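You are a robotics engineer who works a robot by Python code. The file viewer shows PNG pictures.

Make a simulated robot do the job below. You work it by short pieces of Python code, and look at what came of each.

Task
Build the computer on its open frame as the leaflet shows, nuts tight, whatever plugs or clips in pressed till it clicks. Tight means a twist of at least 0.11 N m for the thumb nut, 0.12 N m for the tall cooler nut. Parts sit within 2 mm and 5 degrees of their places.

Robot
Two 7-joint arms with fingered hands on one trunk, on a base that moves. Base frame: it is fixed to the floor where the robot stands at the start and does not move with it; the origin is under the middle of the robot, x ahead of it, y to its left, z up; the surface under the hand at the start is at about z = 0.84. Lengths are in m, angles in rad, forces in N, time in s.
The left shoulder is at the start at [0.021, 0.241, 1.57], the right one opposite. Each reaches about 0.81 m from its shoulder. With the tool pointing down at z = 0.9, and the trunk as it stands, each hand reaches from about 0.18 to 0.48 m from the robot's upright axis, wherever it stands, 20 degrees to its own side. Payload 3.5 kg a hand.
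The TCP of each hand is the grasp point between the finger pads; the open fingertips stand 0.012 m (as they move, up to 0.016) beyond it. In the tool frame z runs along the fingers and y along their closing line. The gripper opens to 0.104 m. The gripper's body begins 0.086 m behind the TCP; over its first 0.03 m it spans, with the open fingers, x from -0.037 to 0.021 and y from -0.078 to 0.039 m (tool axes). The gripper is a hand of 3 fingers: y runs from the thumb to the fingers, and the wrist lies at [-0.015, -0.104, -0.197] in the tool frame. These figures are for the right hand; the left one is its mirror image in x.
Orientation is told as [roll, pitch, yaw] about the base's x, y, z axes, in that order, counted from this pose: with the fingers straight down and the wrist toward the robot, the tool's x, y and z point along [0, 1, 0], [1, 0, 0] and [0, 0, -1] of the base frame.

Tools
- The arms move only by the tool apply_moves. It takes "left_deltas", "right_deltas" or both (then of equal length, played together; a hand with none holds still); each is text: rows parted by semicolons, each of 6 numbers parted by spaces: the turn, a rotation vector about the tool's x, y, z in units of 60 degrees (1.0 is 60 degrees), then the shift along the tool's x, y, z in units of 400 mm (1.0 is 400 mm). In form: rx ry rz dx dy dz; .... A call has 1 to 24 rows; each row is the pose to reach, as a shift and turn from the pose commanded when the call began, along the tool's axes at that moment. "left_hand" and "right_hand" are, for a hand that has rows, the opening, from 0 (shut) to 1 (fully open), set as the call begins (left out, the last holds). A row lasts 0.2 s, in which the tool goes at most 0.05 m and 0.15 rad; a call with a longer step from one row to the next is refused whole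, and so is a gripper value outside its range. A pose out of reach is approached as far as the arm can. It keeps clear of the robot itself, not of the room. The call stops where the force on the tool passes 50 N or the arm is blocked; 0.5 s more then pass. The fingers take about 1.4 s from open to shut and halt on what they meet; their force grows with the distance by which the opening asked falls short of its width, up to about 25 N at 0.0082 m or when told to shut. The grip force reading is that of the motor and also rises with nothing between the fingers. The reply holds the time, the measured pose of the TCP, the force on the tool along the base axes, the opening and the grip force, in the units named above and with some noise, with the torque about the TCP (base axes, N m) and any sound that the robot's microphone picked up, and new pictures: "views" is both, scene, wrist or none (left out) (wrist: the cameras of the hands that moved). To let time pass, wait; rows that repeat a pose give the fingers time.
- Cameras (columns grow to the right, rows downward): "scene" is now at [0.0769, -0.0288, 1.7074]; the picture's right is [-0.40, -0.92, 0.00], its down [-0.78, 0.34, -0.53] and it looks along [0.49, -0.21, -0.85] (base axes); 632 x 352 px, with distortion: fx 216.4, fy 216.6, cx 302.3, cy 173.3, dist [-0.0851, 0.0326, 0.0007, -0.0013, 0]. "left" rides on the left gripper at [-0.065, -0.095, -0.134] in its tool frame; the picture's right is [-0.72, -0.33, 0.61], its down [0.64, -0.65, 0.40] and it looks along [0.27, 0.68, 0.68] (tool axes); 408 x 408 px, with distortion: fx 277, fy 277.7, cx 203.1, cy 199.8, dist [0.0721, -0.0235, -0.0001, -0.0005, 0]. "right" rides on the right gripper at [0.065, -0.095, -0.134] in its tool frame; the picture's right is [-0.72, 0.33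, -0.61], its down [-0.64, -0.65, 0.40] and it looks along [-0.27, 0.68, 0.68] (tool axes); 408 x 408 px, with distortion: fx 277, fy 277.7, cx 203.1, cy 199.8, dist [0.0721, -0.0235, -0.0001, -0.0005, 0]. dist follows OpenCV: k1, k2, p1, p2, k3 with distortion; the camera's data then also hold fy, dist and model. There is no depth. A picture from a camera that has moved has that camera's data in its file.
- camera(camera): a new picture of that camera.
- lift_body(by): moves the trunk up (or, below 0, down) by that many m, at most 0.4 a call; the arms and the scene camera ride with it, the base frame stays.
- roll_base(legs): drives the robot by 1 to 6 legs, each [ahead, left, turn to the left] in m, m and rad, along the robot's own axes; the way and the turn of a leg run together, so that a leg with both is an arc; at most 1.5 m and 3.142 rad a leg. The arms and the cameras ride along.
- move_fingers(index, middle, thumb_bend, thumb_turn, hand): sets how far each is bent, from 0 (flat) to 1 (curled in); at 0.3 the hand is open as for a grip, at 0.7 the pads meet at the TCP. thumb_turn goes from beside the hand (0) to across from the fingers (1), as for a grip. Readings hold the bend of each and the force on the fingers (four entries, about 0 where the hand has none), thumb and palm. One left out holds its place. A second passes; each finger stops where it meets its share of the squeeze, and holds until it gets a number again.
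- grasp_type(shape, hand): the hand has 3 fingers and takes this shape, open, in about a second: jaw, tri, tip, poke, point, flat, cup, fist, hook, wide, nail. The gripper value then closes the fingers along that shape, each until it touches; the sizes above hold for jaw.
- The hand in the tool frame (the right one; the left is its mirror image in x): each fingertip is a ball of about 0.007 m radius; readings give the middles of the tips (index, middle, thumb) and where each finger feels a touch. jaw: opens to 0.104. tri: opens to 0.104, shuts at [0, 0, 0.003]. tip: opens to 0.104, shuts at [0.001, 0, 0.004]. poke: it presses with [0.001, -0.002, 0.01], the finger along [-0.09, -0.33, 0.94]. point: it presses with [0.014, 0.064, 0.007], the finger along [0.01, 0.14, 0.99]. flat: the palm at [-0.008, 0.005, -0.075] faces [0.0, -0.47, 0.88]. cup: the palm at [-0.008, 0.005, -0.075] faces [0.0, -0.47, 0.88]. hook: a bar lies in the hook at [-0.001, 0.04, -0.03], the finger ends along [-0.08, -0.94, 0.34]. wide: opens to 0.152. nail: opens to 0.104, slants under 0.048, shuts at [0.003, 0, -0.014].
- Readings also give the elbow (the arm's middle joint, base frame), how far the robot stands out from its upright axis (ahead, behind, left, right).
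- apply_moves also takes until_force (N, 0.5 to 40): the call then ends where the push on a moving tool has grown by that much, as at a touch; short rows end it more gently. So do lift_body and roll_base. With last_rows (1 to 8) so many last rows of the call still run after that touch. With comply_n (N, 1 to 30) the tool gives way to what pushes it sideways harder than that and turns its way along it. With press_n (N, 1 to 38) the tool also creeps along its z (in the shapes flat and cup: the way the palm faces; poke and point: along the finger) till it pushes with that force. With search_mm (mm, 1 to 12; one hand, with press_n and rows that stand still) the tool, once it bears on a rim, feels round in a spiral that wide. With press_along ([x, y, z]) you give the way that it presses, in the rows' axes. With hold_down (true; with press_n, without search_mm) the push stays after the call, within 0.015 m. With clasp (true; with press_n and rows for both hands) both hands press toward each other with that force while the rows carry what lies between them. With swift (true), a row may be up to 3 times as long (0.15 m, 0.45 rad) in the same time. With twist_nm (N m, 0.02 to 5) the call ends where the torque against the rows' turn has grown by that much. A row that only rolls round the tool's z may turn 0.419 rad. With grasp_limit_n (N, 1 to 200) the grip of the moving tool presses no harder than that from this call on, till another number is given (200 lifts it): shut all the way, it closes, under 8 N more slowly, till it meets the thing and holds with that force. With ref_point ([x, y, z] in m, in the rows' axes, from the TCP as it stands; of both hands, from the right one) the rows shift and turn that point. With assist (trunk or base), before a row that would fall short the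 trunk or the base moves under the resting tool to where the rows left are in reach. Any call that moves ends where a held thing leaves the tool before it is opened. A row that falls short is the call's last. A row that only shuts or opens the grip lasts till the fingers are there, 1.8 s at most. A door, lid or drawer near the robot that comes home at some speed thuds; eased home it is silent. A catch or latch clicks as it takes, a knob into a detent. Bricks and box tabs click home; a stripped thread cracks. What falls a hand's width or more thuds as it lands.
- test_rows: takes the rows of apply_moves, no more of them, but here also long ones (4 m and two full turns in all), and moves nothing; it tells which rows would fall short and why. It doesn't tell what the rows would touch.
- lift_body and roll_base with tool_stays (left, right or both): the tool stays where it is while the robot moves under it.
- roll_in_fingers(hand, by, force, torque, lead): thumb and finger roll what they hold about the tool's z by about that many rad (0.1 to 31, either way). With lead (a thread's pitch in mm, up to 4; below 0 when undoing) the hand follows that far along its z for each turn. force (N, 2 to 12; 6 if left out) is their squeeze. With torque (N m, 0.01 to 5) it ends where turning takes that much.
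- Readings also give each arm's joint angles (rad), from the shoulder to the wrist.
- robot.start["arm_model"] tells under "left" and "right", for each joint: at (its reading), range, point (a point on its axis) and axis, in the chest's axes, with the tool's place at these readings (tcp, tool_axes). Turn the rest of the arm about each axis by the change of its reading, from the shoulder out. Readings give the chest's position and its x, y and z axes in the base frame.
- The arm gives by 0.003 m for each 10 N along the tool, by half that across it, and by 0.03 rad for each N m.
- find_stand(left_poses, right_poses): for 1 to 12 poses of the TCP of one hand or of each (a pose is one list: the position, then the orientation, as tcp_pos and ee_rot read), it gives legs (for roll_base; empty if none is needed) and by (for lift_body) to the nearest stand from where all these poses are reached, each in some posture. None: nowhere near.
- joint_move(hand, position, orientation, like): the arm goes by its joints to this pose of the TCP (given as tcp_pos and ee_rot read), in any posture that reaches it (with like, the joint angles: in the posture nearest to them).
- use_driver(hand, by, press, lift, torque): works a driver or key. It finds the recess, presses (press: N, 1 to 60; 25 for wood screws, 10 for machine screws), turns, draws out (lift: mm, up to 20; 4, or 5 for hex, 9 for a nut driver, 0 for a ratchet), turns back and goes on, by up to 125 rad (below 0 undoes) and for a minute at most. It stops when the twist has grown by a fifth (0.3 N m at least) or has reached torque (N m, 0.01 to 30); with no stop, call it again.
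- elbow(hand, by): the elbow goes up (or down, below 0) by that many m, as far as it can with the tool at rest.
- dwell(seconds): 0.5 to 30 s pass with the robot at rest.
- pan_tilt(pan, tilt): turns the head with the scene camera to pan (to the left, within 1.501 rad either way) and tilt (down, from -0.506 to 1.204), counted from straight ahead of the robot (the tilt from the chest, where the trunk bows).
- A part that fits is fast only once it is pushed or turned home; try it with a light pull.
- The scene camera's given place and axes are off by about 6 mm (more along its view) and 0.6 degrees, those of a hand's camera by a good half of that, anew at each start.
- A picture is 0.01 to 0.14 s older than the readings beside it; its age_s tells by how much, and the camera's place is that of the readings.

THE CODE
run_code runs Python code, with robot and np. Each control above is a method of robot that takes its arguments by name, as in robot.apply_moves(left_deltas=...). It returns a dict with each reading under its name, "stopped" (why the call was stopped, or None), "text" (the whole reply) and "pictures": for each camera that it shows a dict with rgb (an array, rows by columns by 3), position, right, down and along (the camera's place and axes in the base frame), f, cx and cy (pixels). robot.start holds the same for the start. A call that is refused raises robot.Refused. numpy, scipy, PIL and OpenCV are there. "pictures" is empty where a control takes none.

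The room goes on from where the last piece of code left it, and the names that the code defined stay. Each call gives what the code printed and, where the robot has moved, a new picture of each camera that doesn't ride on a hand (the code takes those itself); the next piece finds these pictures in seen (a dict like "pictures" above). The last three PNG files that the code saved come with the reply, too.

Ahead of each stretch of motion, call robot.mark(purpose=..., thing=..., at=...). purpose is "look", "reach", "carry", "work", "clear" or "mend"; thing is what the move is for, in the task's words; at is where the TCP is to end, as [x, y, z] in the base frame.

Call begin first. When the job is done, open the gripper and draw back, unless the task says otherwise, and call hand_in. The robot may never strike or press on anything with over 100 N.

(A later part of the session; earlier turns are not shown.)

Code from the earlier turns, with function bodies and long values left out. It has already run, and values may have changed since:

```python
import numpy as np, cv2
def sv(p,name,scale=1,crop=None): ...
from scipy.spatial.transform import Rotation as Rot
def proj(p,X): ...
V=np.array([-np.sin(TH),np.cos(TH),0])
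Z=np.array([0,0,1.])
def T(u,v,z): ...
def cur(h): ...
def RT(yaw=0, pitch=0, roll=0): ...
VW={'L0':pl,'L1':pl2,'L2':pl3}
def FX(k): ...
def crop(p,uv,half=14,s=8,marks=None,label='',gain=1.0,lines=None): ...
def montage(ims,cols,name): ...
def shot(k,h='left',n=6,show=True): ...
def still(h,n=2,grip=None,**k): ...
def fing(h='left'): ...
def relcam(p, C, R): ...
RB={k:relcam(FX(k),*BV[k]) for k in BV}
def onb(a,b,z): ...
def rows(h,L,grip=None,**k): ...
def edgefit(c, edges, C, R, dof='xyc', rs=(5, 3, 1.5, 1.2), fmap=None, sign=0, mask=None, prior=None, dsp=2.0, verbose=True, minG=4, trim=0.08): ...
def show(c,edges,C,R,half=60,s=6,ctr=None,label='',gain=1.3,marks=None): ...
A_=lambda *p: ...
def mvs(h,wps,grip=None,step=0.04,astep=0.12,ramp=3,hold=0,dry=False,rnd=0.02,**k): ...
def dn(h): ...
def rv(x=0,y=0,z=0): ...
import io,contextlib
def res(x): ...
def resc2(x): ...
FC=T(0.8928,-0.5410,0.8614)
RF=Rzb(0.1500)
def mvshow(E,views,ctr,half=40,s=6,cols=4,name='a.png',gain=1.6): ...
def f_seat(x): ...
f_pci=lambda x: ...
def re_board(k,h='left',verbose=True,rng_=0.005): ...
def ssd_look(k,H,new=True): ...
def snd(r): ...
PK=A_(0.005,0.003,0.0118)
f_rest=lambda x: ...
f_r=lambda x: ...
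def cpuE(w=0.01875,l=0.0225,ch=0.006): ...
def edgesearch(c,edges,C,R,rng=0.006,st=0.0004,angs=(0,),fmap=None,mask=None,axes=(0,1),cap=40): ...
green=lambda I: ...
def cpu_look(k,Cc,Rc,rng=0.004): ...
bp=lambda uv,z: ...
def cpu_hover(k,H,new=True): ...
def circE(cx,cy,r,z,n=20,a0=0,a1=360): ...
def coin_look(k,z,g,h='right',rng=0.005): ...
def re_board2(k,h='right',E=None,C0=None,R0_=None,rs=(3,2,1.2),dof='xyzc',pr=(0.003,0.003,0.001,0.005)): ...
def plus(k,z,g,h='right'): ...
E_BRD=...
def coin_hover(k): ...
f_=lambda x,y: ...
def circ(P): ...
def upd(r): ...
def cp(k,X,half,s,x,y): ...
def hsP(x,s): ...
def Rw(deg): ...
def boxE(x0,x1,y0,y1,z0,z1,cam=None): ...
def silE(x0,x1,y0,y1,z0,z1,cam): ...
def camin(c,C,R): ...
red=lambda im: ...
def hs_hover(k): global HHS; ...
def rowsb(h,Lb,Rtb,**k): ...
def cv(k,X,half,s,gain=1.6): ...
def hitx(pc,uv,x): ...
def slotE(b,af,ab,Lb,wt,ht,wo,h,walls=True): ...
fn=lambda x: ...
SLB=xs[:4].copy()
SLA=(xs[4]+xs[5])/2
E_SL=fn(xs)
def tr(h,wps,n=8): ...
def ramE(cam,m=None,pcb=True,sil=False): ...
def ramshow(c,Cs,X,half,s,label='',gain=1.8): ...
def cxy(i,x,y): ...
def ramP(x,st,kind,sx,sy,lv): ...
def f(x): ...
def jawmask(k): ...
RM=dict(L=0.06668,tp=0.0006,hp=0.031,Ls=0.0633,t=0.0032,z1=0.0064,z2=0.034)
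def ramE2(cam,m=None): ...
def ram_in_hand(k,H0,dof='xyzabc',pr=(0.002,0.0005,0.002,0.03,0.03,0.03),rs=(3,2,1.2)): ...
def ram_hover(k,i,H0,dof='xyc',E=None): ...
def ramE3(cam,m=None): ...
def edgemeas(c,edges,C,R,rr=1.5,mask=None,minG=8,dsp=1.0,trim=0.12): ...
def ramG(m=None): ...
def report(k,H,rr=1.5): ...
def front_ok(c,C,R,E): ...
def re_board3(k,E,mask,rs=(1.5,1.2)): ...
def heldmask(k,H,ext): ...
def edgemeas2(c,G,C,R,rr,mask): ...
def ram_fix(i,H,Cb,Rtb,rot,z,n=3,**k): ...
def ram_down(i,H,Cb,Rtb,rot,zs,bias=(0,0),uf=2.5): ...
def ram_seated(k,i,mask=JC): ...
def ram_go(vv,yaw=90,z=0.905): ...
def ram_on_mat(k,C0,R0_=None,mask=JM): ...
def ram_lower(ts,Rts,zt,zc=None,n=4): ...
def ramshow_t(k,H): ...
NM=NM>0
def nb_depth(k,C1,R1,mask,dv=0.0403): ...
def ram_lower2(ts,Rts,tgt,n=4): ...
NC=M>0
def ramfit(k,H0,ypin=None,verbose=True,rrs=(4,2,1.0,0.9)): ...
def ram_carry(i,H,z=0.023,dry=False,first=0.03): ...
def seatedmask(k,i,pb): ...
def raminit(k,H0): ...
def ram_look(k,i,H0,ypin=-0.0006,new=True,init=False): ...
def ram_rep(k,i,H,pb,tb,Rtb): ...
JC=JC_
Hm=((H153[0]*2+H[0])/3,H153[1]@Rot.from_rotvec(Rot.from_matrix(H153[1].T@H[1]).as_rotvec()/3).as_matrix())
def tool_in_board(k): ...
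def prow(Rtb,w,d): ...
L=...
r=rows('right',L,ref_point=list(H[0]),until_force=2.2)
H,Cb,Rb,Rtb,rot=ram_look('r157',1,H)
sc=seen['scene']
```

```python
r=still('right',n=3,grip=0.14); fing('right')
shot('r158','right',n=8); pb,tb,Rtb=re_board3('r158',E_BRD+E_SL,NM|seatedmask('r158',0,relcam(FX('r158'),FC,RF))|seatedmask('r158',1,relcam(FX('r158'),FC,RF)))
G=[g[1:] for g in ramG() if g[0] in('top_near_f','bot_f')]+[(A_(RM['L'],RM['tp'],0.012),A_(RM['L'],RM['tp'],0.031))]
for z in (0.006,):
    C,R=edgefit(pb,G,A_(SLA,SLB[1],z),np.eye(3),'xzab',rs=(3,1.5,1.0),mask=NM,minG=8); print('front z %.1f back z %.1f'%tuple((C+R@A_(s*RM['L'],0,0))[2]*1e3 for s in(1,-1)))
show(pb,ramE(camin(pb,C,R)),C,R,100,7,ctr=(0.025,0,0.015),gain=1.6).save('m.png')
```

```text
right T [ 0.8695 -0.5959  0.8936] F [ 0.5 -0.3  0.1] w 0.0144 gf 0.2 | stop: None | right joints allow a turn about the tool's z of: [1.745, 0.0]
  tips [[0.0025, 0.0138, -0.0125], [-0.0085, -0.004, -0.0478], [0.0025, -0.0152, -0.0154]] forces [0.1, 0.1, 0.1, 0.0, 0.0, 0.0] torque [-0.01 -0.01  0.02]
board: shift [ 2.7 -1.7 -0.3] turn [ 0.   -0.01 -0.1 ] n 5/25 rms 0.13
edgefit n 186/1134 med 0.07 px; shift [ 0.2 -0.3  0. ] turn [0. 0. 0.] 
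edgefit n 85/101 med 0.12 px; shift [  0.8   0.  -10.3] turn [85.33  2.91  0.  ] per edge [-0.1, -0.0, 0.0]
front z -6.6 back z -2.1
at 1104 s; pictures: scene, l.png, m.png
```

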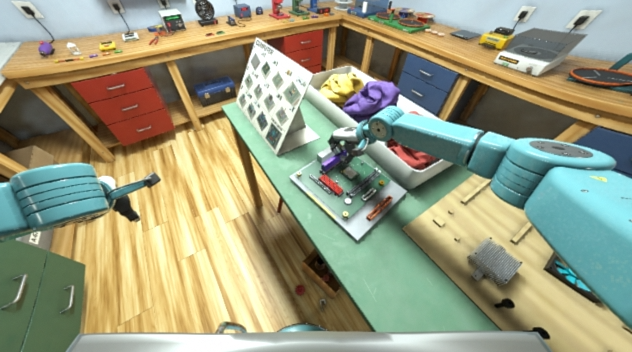

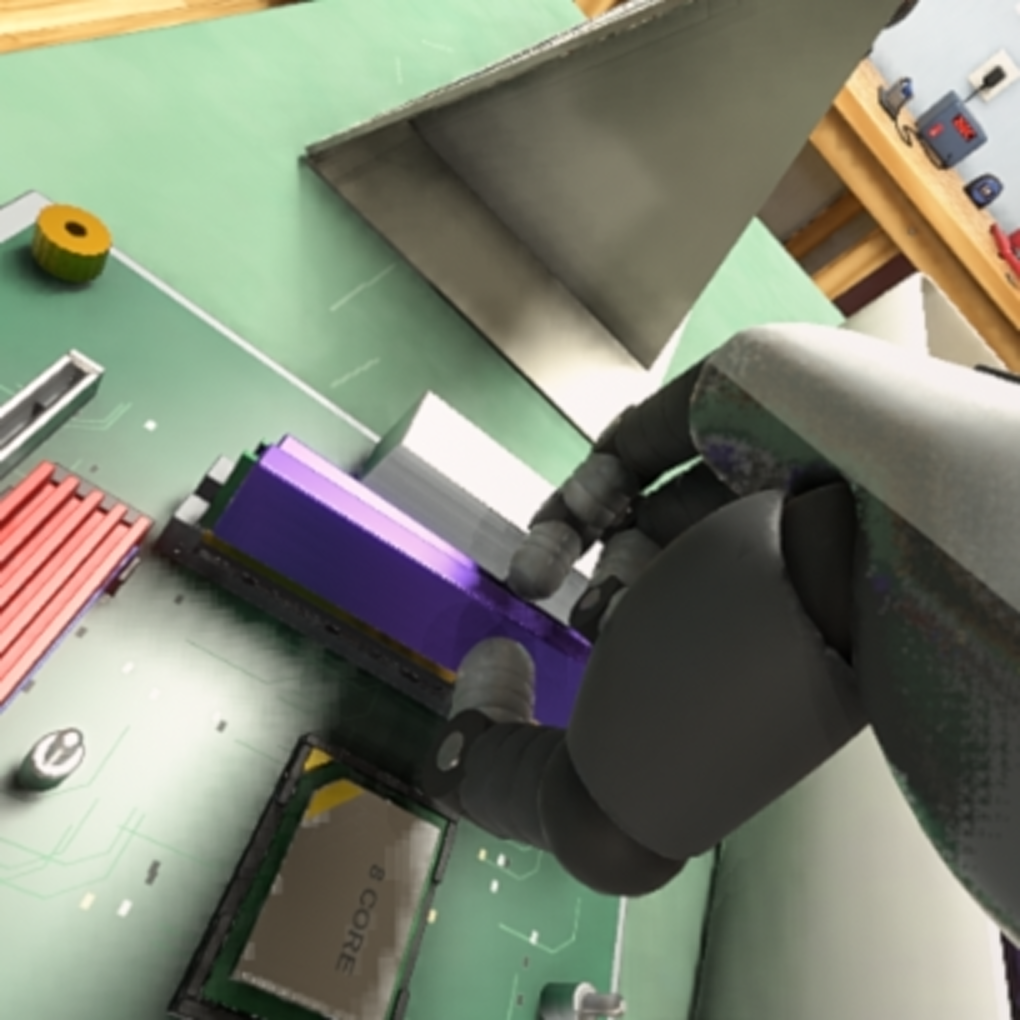

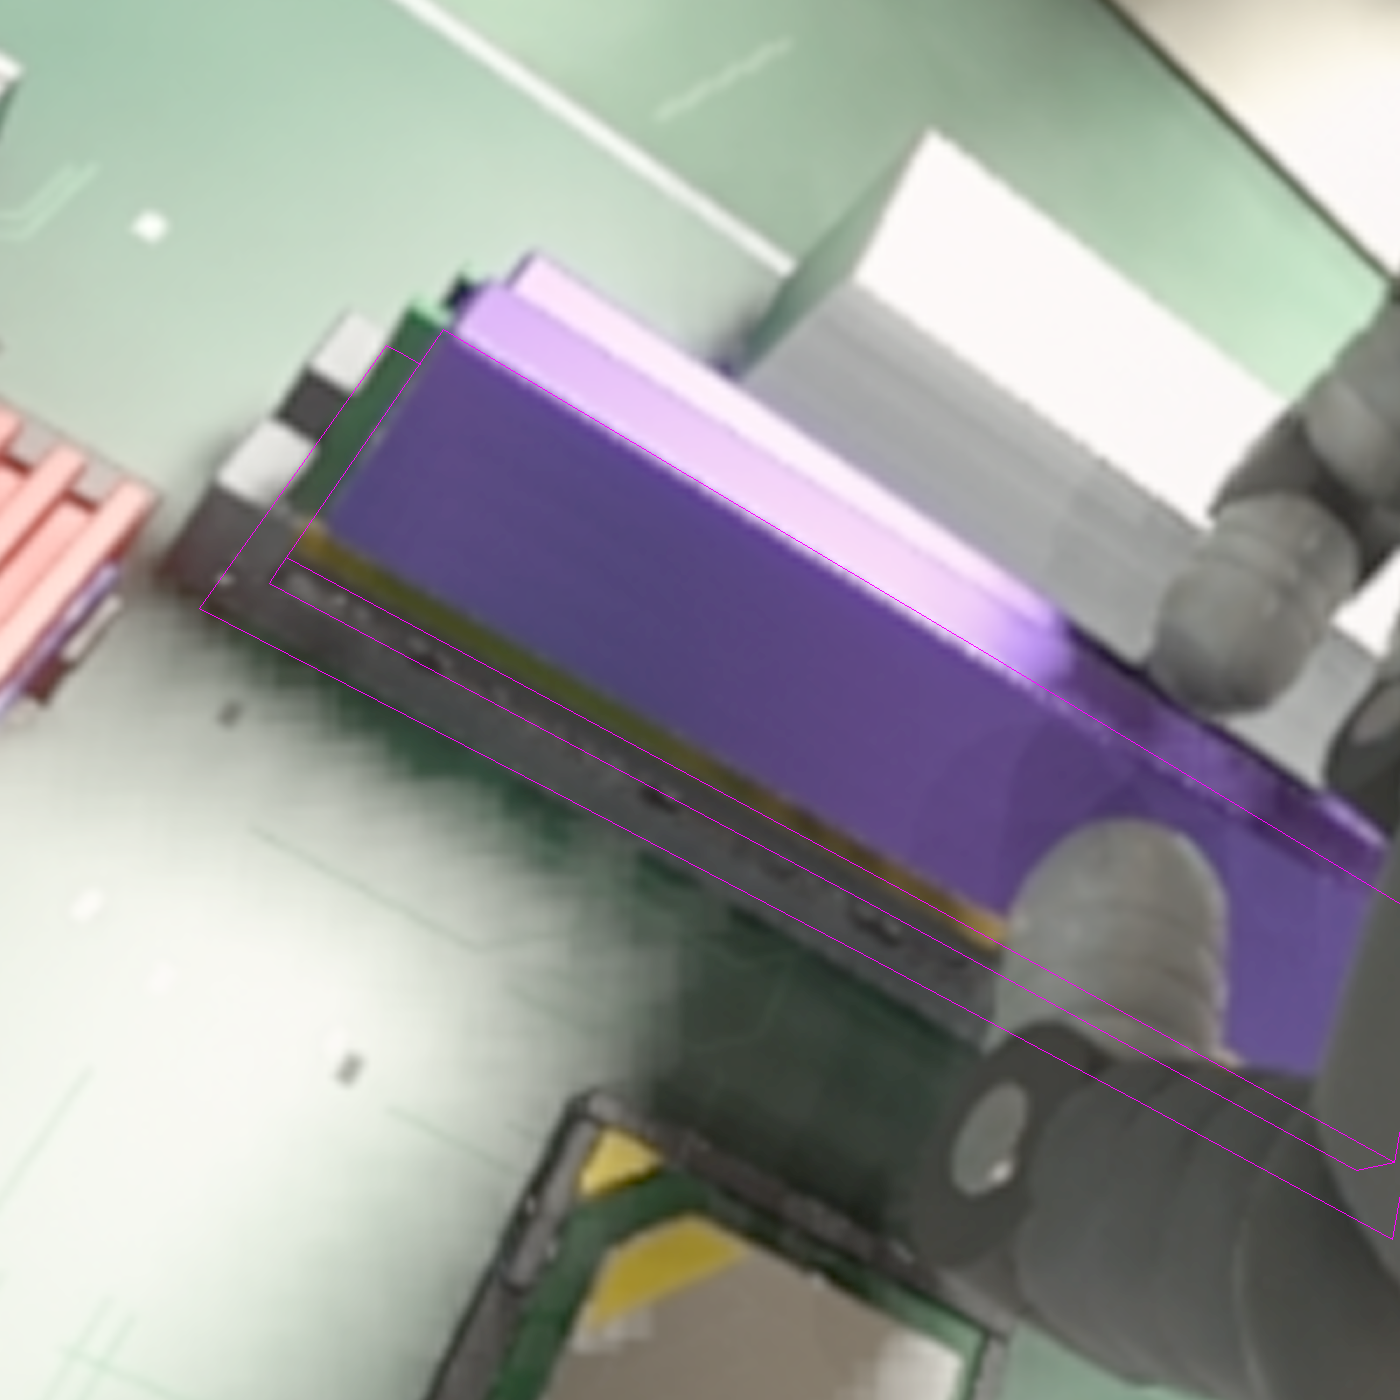

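```python
p,R=cur('right'); robot.mark(purpose='look',thing='RAM stick 2',at=list(p+0.032*Z))
r=mvs('right',[(p+0.014*Z,R),(p+0.033*Z-0.004*V,RT(98.7))],step=0.015,ramp=1)
r=upd(robot.grasp_type(shape='jaw',hand='right'))
r=still('right',n=1,grip=0.03)
shot('r159','right',n=8); pb0=relcam(FX('r159'),FC,RF); pb,tb,Rtb=re_board3('r159',E_BRD+E_SL,JC|seatedmask('r159',0,pb0)|seatedmask('r159',1,pb0))
ims=[]
for X in ((0.033,SLB[1],0.022),(-0.093,SLB[1],0.022)):
    ims+=[show(pb,E_SL,np.zeros(3),np.eye(3),28,14,ctr=X,gain=1.6),crop(pb,proj(pb,A_(*X)),28,14,gain=1.6)]
montage(ims,2,'m.png')
```

```text
right T [ 0.8712 -0.5993  0.9245] F [ 1.   0.6 -0.1] w 0.0144 gf 0.0 | stop: None | right joints allow a turn about the tool's z of: [1.92, -0.524]
   err mm [ 1.7  0.7 -2.1] deg 0.08
right T [ 0.8711 -0.5993  0.9243] F [ 0.4  0.  -0.1] w 0.0047 gf 0.0 | stop: None | right joints allow a turn about the tool's z of: [1.92, -0.524]
board: shift [ 2.6 -1.2  0.1] turn [-0.03 -0.04 -0.08] n 12/25 rms 0.16
edgefit n 167/1091 med 0.09 px; shift [ 0.   0.  -0.1] turn [0.   0.   0.02]
at 1110 s; pictures: scene, l.png, m.png
```

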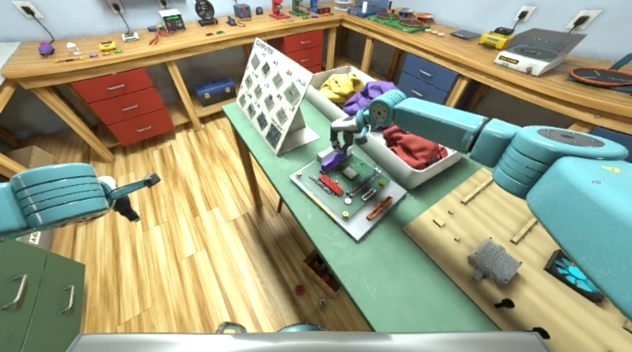

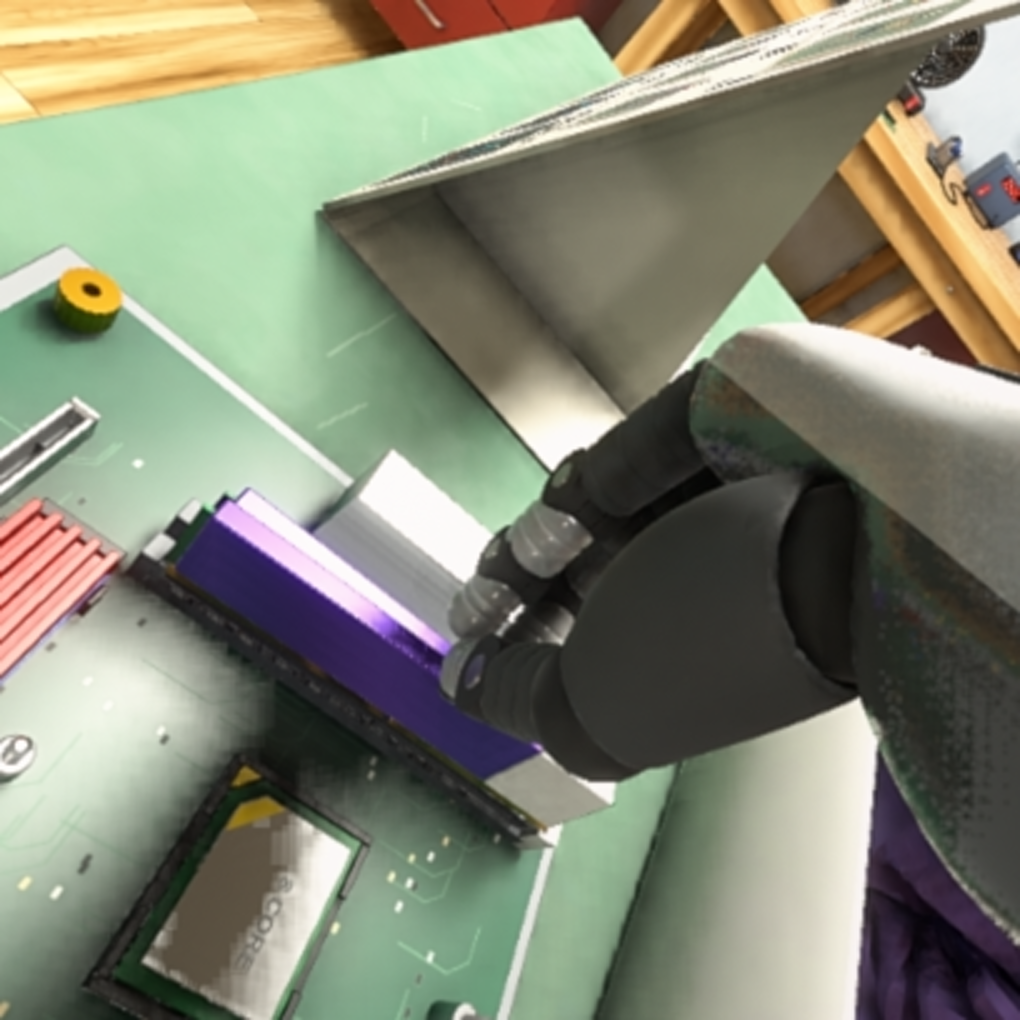

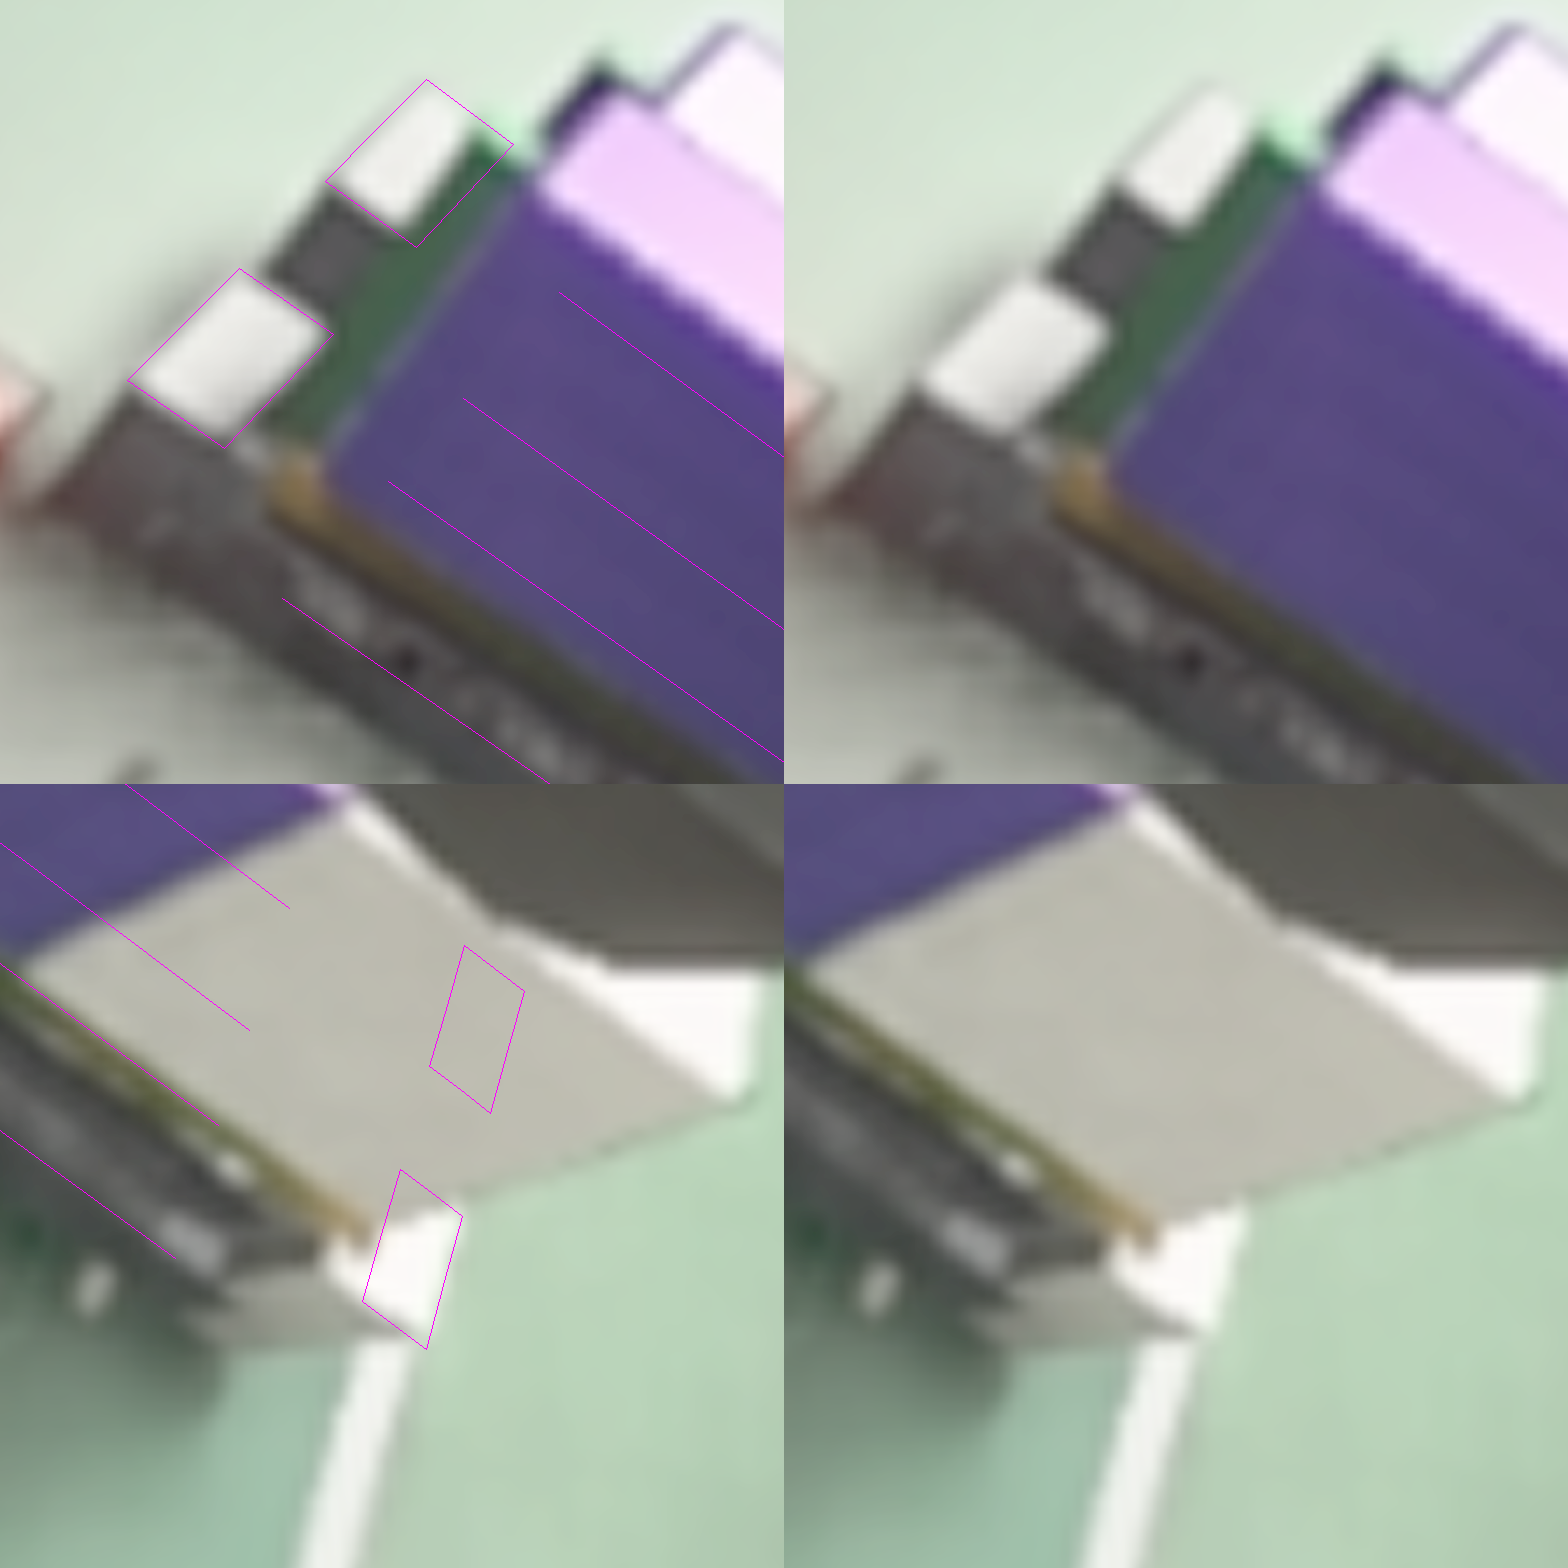

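```python
robot.mark(purpose='mend',thing='RAM stick 2',at=list(onb(SLA-0.05,SLB[1],0.052)))
r=upd(robot.grasp_type(shape='poke',hand='right'))
def pk_to(tb,Rtb,X,n=3,arc=0.0,**k):
    d=A_(*X)-(tb+Rtb@PK); print('PK now',((tb+Rtb@PK)*1e3).round(1),'move',(d*1e3).round(1))
    s=[(1-np.cos(np.pi*(j+1)/n))/2 for j in range(n)]
    return rowsb('right',[(d*t+A_(0,0,arc*np.sin(np.pi*t)))*1e3 for t in s],Rtb,**k)
r=pk_to(tb,Rtb,(SLA-0.049,SLB[1]-0.002,0.0545),n=5,arc=0.003)
shot('r160','right',n=6); pb0=relcam(FX('r160'),FC,RF); pb,tb,Rtb=re_board3('r160',E_BRD+E_SL,NM|seatedmask('r160',0,pb0)|seatedmask('r160',1,pb0)); print('PK',((tb+Rtb@PK-A_(SLA,SLB[1],0))*1e3).round(1),'kin',((RF.T@(cur('right')[0]+cur('right')[1]@PK-FC)-A_(SLA,SLB[1],0))*1e3).round(1))
```

```text
PK now [-27.9 -55.5  52.2] move [-51.8   6.7   2.3]
right T [ 0.8189 -0.6009  0.9296] F [-0.4  0.1  0.2] w 0.0 gf 0.0 | stop: None | right joints allow a turn about the tool's z of: [1.745, -0.349]
board: shift [ 1.3 -0.3  0.7] turn [-0.02 -0.02 -0.19] n 10/18 rms 0.19
edgefit n 72/898 med 0.05 px; shift [ 0.1 -0.  -0.6] turn [0. 0. 0.] 
PK [-48.7  -2.8  57.2] kin [-46.5  -4.   56.4]
at 1114 s; pictures: scene, l.png
```

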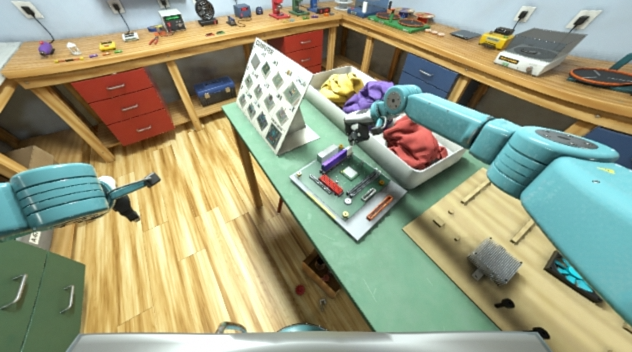

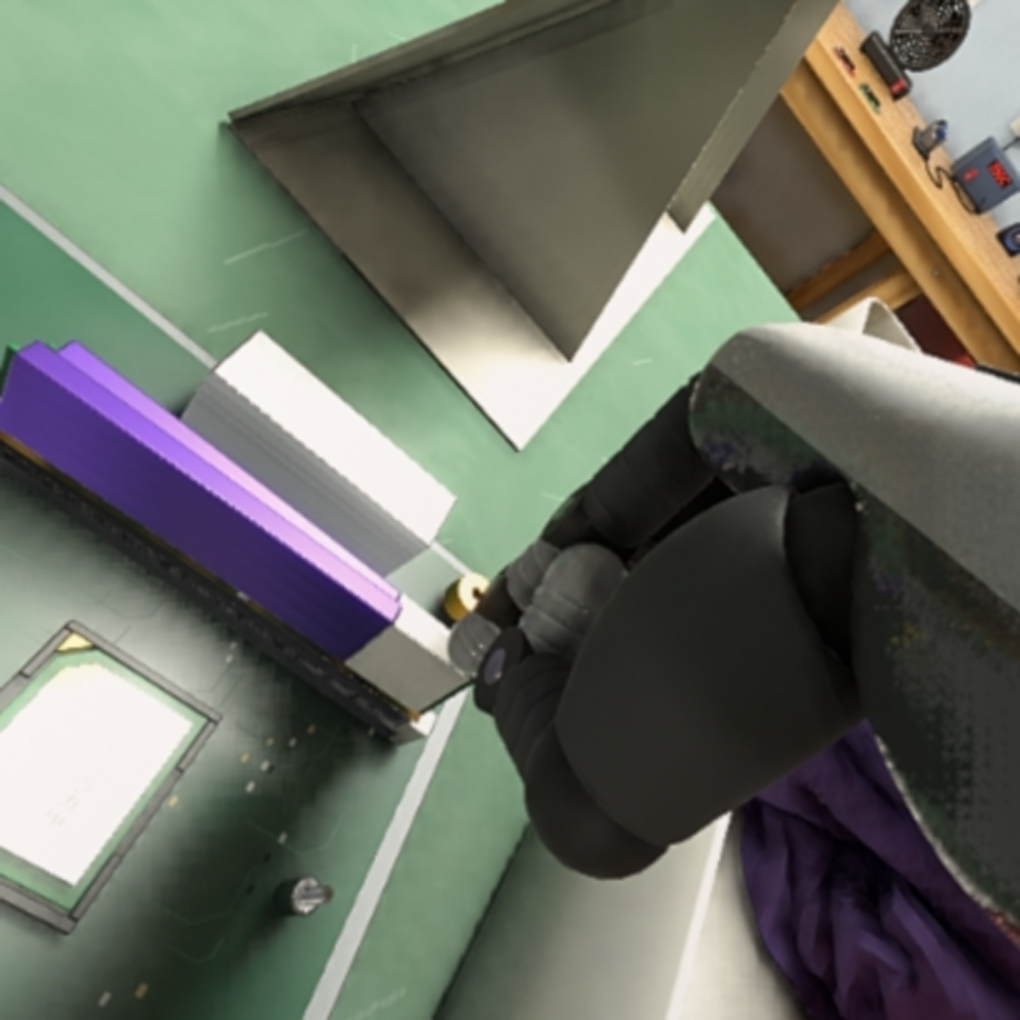

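```python
G=[g[1:] for g in ramG() if g[0] in('top_near_f','bot_f','bot_b','end_b','top_near_b')]+[(A_(-0.03,0.0032,0.034),A_(0.02,0.0032,0.034)),(A_(-0.025,0.0032,0.0064),A_(0.005,0.0032,0.0064))]
PM=np.zeros((408,408),np.uint8)
cv2.fillPoly(PM,[np.round(np.array([(1020,360),(790,312),(715,338),(683,370),(578,475),(535,520),(495,565),(470,605),(440,630),(445,670),(470,690),(475,715),(520,770),(525,835),(570,880),(630,885),(700,835),(870,725),(1020,950)])/2.5).astype(np.int32)],1); PM=PM>0
C,R=edgefit(pb,G,A_(SLA+0.0003,SLB[1],0.0122),rv(5,2.9,0),'xzab',rs=(2,1.5,1.0),mask=PM,minG=8,prior=[0.001,0.003,0.05,0.05]); print('front z %.1f back z %.1f'%tuple((C+R@A_(s*RM['L'],0,0))[2]*1e3 for s in(1,-1)),((C+R@A_(-0.049,0,0.034)-A_(SLA,SLB[1],0))*1e3).round(1))
X=(-0.093,SLB[1],0.022); Eb=[(C+R@A,C+R@B) for A,B in ramE(camin(pb,C,R))]
montage([show(pb,E_SL+Eb,np.zeros(3),np.eye(3),24,18,ctr=X,gain=1.6),crop(pb,proj(pb,A_(*X)),24,18,gain=1.6)],2,'m.png')
```

```text
edgefit n 200/209 med 0.10 px; shift [-1.8  0.  -0.2] turn [ 1.29 -0.11  0.  ] per edge [-0.0, -0.0, -0.1, 0.0, -0.2, 0.1, -0.1]
front z 8.8 back z 15.3 [-48.8  -3.8  48.2]
at 1114 s; pictures: m.png
```

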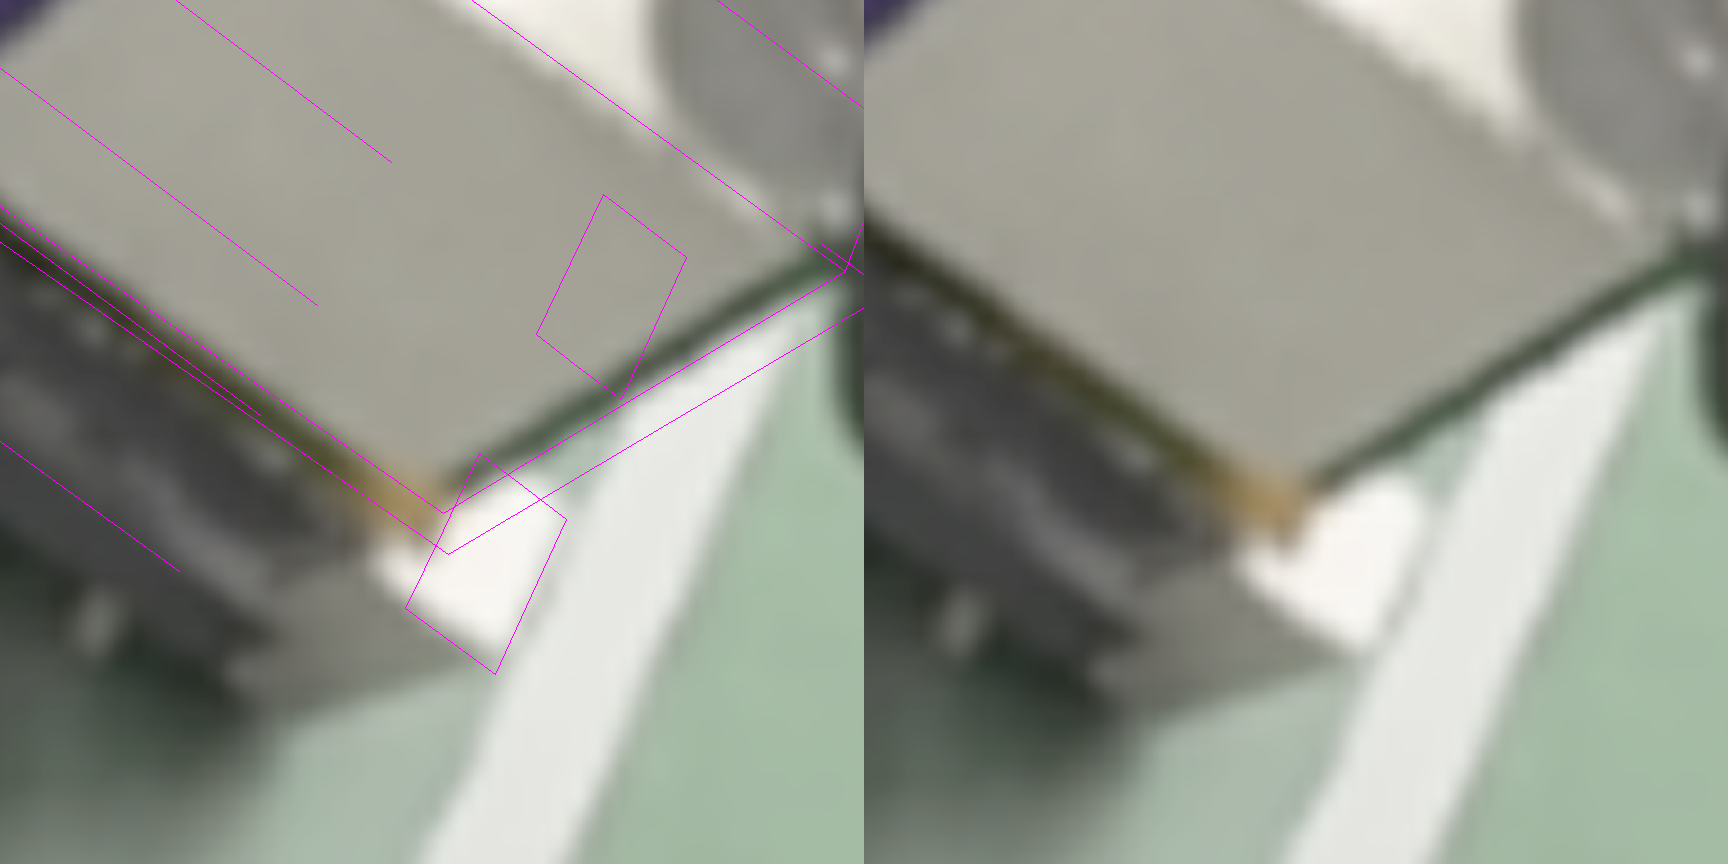

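```python
r=rowsb('right',[(-1,0.3,-3),(-2,0.5,-6),(-2,0.5,-8.5),(-1.5,0.8,-11),(-1,1.2,-13.5),(-1,1.5,-16),(-1,1.8,-18)],Rtb,until_force=3); fing('right'); print(r.get('right_touch'))
shot('r161','right',n=6); pb0=relcam(FX('r161'),FC,RF); pb,tb,Rtb=re_board3('r161',E_BRD+E_SL,PM|seatedmask('r161',0,pb0)|seatedmask('r161',1,pb0)); print('PK',((tb+Rtb@PK-A_(SLA,SLB[1],0))*1e3).round(1))
montage([show(pb,E_SL,np.zeros(3),np.eye(3),24,18,ctr=X,gain=1.6),crop(pb,proj(pb,A_(*X)),24,18,gain=1.6)],2,'m.png')
```

```text
right T [ 0.8143 -0.5968  0.9132] F [-0.3  0.9 -0.5] w 0.0 gf 0.1 | stop: stopped in row 7 (right hand): the force on the tool changed by as much as was asked; the commanded pose now lies on the row's line, as far along as the tool got | right joints allow a turn about the tool's z of: [1.745, -0.349] / stopped in row 7 (right hand): the force on the tool changed by as much as was asked; the commanded pose now lies on the row's line, as far along as the tool got
  tips [[0.0027, 0.0005, 0.0034], [-0.0095, -0.0039, -0.0463], [0.0061, -0.0029, -0.0412]] forces [0.1, 0.1, 0.0, 0.0, 0.1, 0.0] torque [0.01 0.   0.04]
None
board: shift [ 1.1 -1.5  0.5] turn [-0.02 -0.01 -0.3 ] n 10/18 rms 0.19
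edgefit n 70/960 med 0.06 px; shift [ 0.1 -0.  -0.5] turn [0. 0. 0.] 
PK [-51.5   0.4  40.4]
at 1116 s; pictures: scene, l.png, m.png
```

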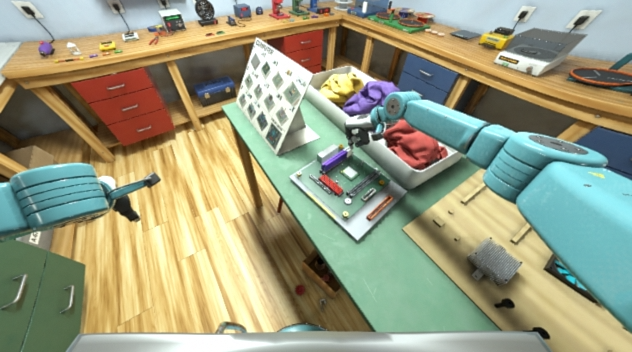

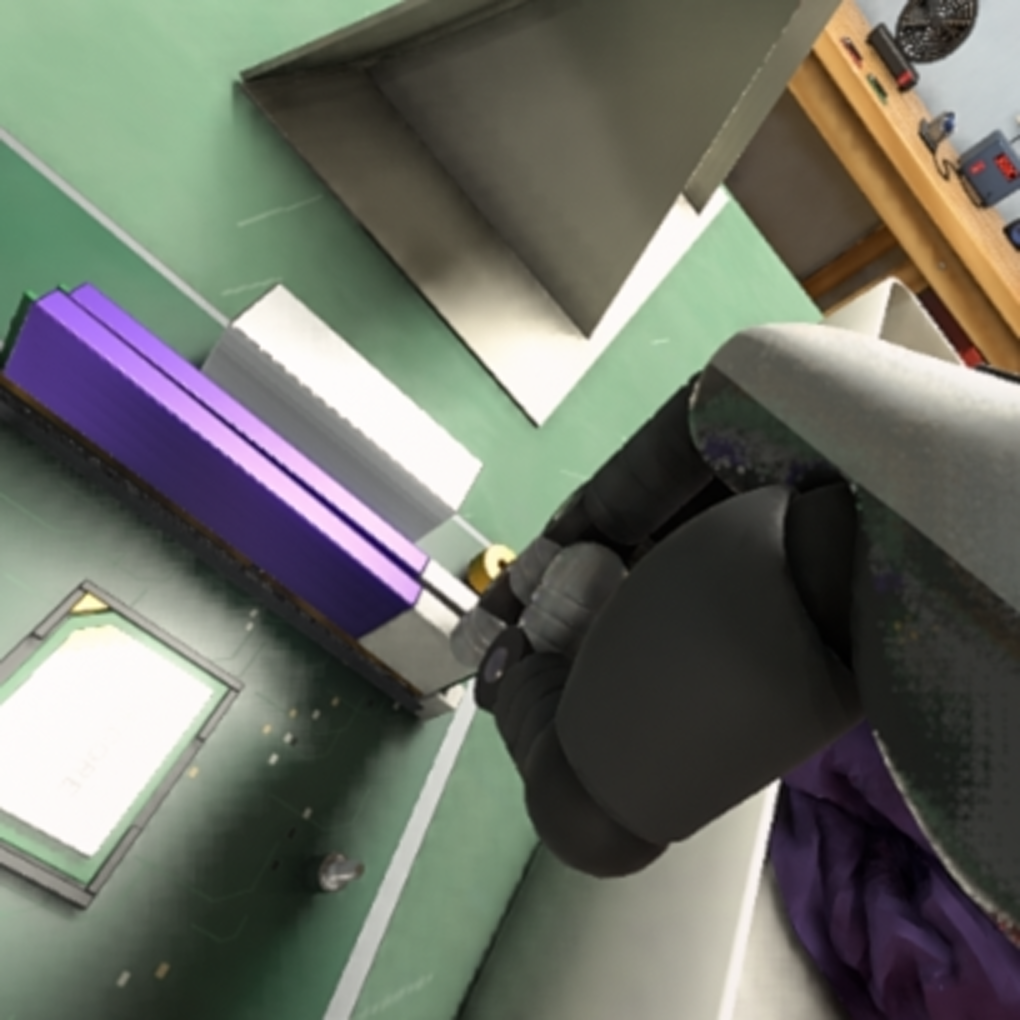

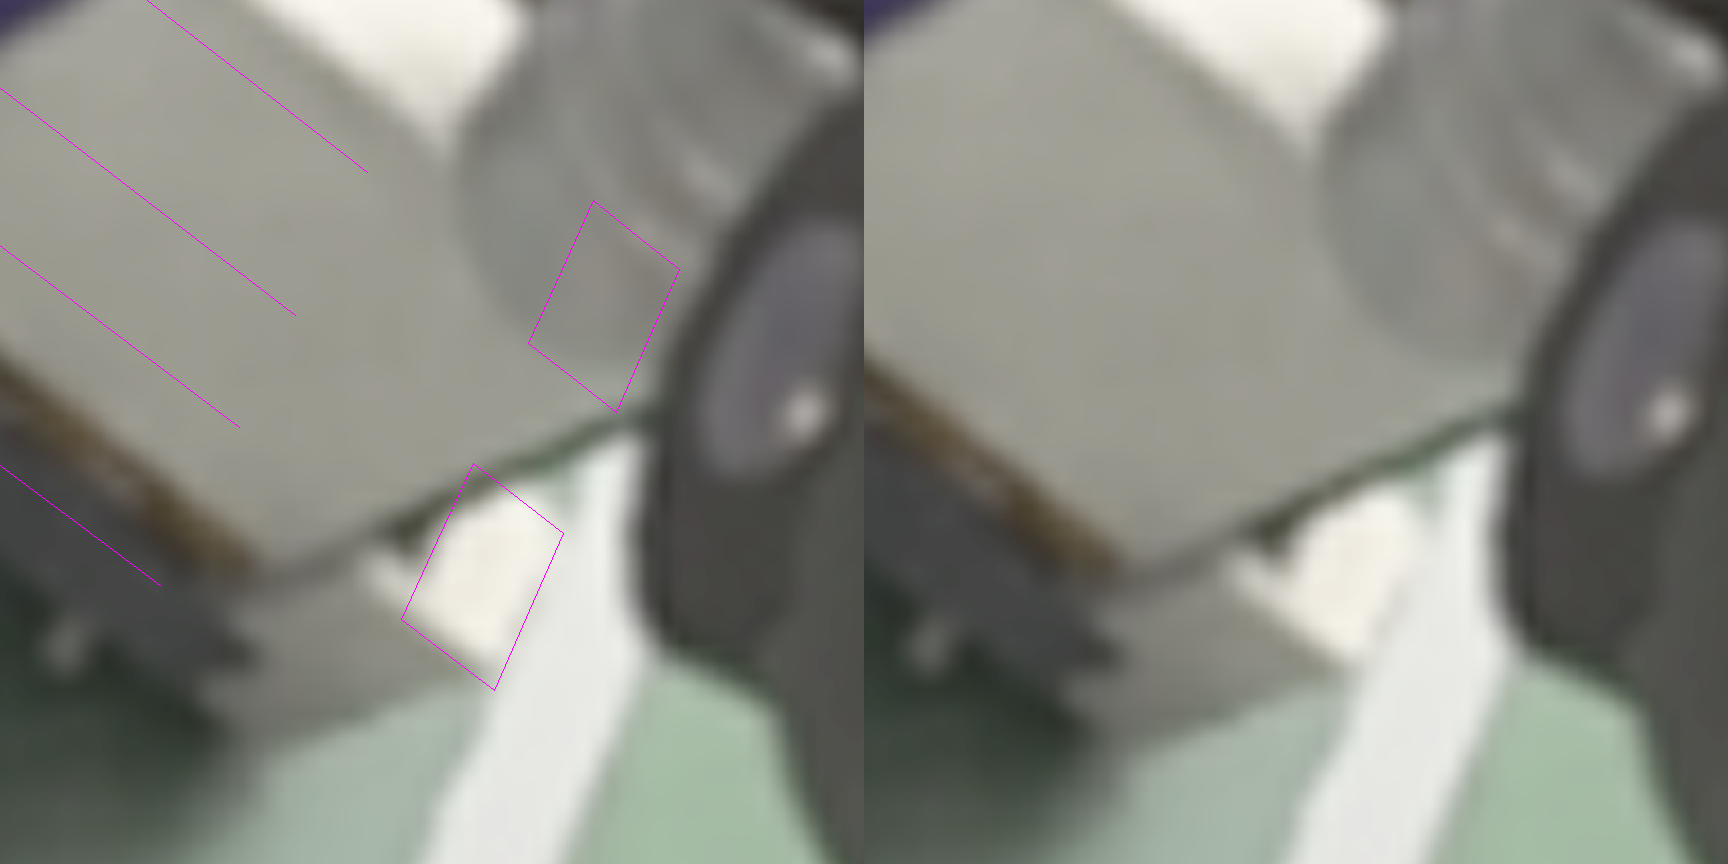

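```python
G2=[g[1:] for g in ramG() if g[0] in('top_near_f','bot_f','bot_b','top_near_b')]+[(A_(-0.03,0.0032,0.034),A_(0.02,0.0032,0.034)),(A_(-0.025,0.0032,0.0064),A_(0.005,0.0032,0.0064))]
def stick_z(pb,i,z0,pit=0,mask=PM):
    C,R=edgefit(pb,G2,A_(SLA,SLB[i],z0),rv(1,pit,0),'zab',rs=(2,1.5,1.0),mask=mask,minG=8,prior=[0.003,0.05,0.05]); print('front z %.1f back z %.1f'%tuple((C+R@A_(s*RM['L'],0,0))[2]*1e3 for s in(1,-1)),'top mid',((C+R@A_(0,0,0.034)-A_(SLA,SLB[i],0))*1e3).round(1)); return C,R
C,R=stick_z(pb,1,0.007,-1)
robot.mark(purpose='work',thing='RAM stick 2',at=list(onb(SLA,SLB[1],0.047)))
r=pk_to(tb,Rtb,(SLA+0.003,SLB[1]+0.0003,0.0455),n=6,arc=0.007)
shot('r162','right',n=6,show=False); pb0=relcam(FX('r162'),FC,RF); pb,tb,Rtb=re_board3('r162',E_BRD+E_SL,PM|seatedmask('r162',0,pb0)|seatedmask('r162',1,pb0)); print('PK',((tb+Rtb@PK-A_(SLA,SLB[1],0))*1e3).round(1))
```

```text
edgefit n 105/205 med 0.09 px; shift [0.  0.  0.6] turn [ 0.1  -0.38  0.  ] per edge [-0.0, 0.0, None, None, None, -0.1]
front z 9.2 back z 6.0 top mid [-0.8 -0.7 41.6]
PK now [-82.1 -46.4  40.4] move [54.5 -0.1  5.1]
right T [ 0.8668 -0.59    0.9193] F [-0.8 -0.3 -0.8] w 0.0 gf 0.0 | stop: None | right joints allow a turn about the tool's z of: [1.92, -0.698]
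board: shift [ 0.5 -1.2 -0.2] turn [-0.01 -0.07 -0.21] n 13/26 rms 0.14
edgefit n 173/1273 med 0.06 px; shift [-0.1  0.  -0.1] turn [0.   0.   0.13] 
PK [ 2.1  0.4 46.7]
at 1117 s; pictures: scene
```

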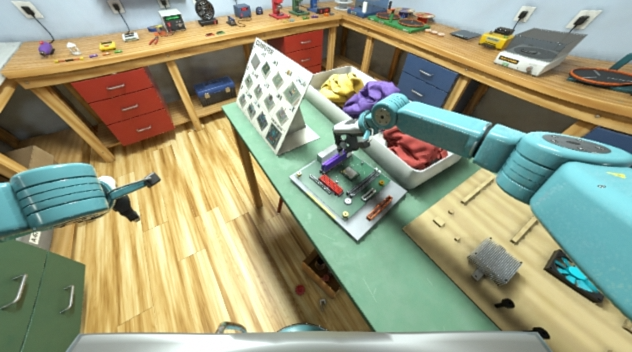

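```python
def pkz(): return ((RF.T@(cur('right')[0]+cur('right')[1]@PK-FC))*1e3).round(1)
r=still('right',n=4,press_n=5,press_along=dn('right')); print(pkz())
r=still('right',n=7,press_n=18,press_along=dn('right')); print(pkz()); fing('right')
shot('r163','right',n=6); pb0=relcam(FX('r163'),FC,RF); pb,tb,Rtb=re_board3('r163',E_BRD+E_SL,PM|seatedmask('r163',0,pb0)|seatedmask('r163',1,pb0)); print('PK',((tb+Rtb@PK-A_(SLA,SLB[1],0))*1e3).round(1))
C,R=stick_z(pb,1,0.001)
```

```text
right T [ 0.8683 -0.5921  0.912 ] F [-0.7 -0.8  3.8] w 0.0 gf 0.1 | stop: None | right joints allow a turn about the tool's z of: [1.92, -0.698]
[-27.  -49.7  38.8]
   >>>> heard: snap
right T [ 0.8682 -0.5924  0.9074] F [ 0.6  1.9 16.9] w 0.0 gf 0.1 | stop: None | right joints allow a turn about the tool's z of: [1.92, -0.698] / heard: snap
[-27.1 -50.   34.2]
  tips [[0.0035, -0.0032, 0.0024], [-0.0095, -0.0039, -0.0463], [0.0062, -0.0039, -0.0411]] forces [16.6, 0.1, 0.1, 0.0, 0.0, 0.0] torque [ 0.   -0.07 -0.07]
board: shift [ 1.4 -1.6  0. ] turn [-0.03 -0.03 -0.1 ] n 14/26 rms 0.23
edgefit n 188/1204 med 0.06 px; shift [ 0. -0. -0.] turn [0.   0.   0.18] 
PK [ 2.3 -1.9 34.2]
edgefit n 124/172 med 0.12 px; shift [0. 0. 0.] turn [ 1.16 -0.21  0.  ] per edge [0.0, -0.1, -0.0, None, 0.1, -0.1]
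front z 1.3 back z 0.8 top mid [-0.1 -1.3 35. ]
at 1120 s; pictures: scene, l.png
```

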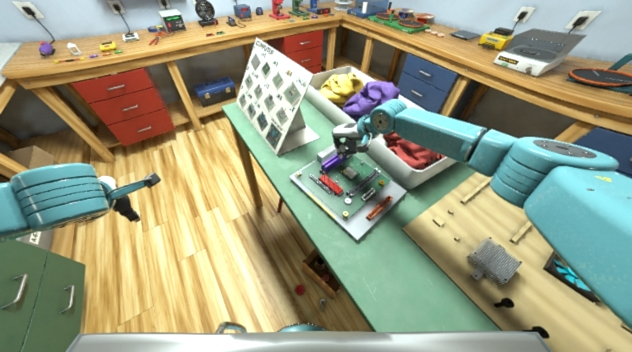

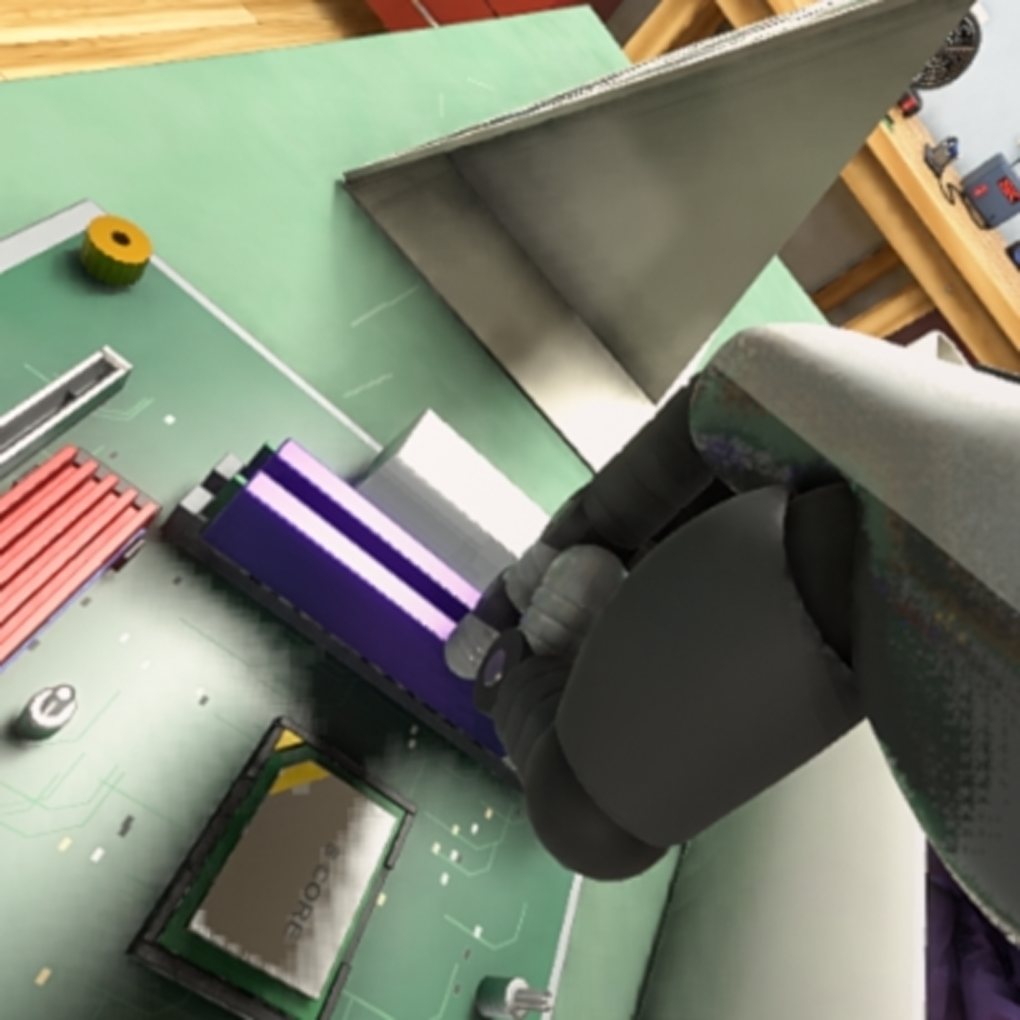

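```python
FILLED=[0,1]
p,R=cur('right'); robot.mark(purpose='clear',thing='RAM stick 2',at=list(p+0.04*Z))
r=mvs('right',[(p+0.02*Z,R),(p+0.045*Z+0.025*V,RT(82))],step=0.025,ramp=1)
r=upd(robot.grasp_type(shape='jaw',hand='right'))
robot.mark(purpose='reach',thing='RAM stick 3',at=list(T(0.766,0.1513,0.879)))
wps=[(T(0.86,-0.42,0.95),RT(48)),(T(0.80,-0.25,0.95),RT(5)),(T(0.765,-0.05,0.95),RT(-45)),(T(0.766,0.12,0.94),RT(-85)),(T(0.766,0.151,0.91),RT(-90))]
print(mvs('right',wps,step=0.045,astep=0.135,ramp=2,dry=True))
```

```text
right T [ 0.8686 -0.5692  0.9427] F [ 0.3 -0.3 -0.1] w 0.0 gf 0.1 | stop: None | right joints allow a turn about the tool's z of: [1.92, -1.222]
   err mm [ 0.5 -1.8 -9.7] deg 0.86
rows 24 max step 0.036 0.135 every row is in reach
True
at 1122 s; pictures: scene
```

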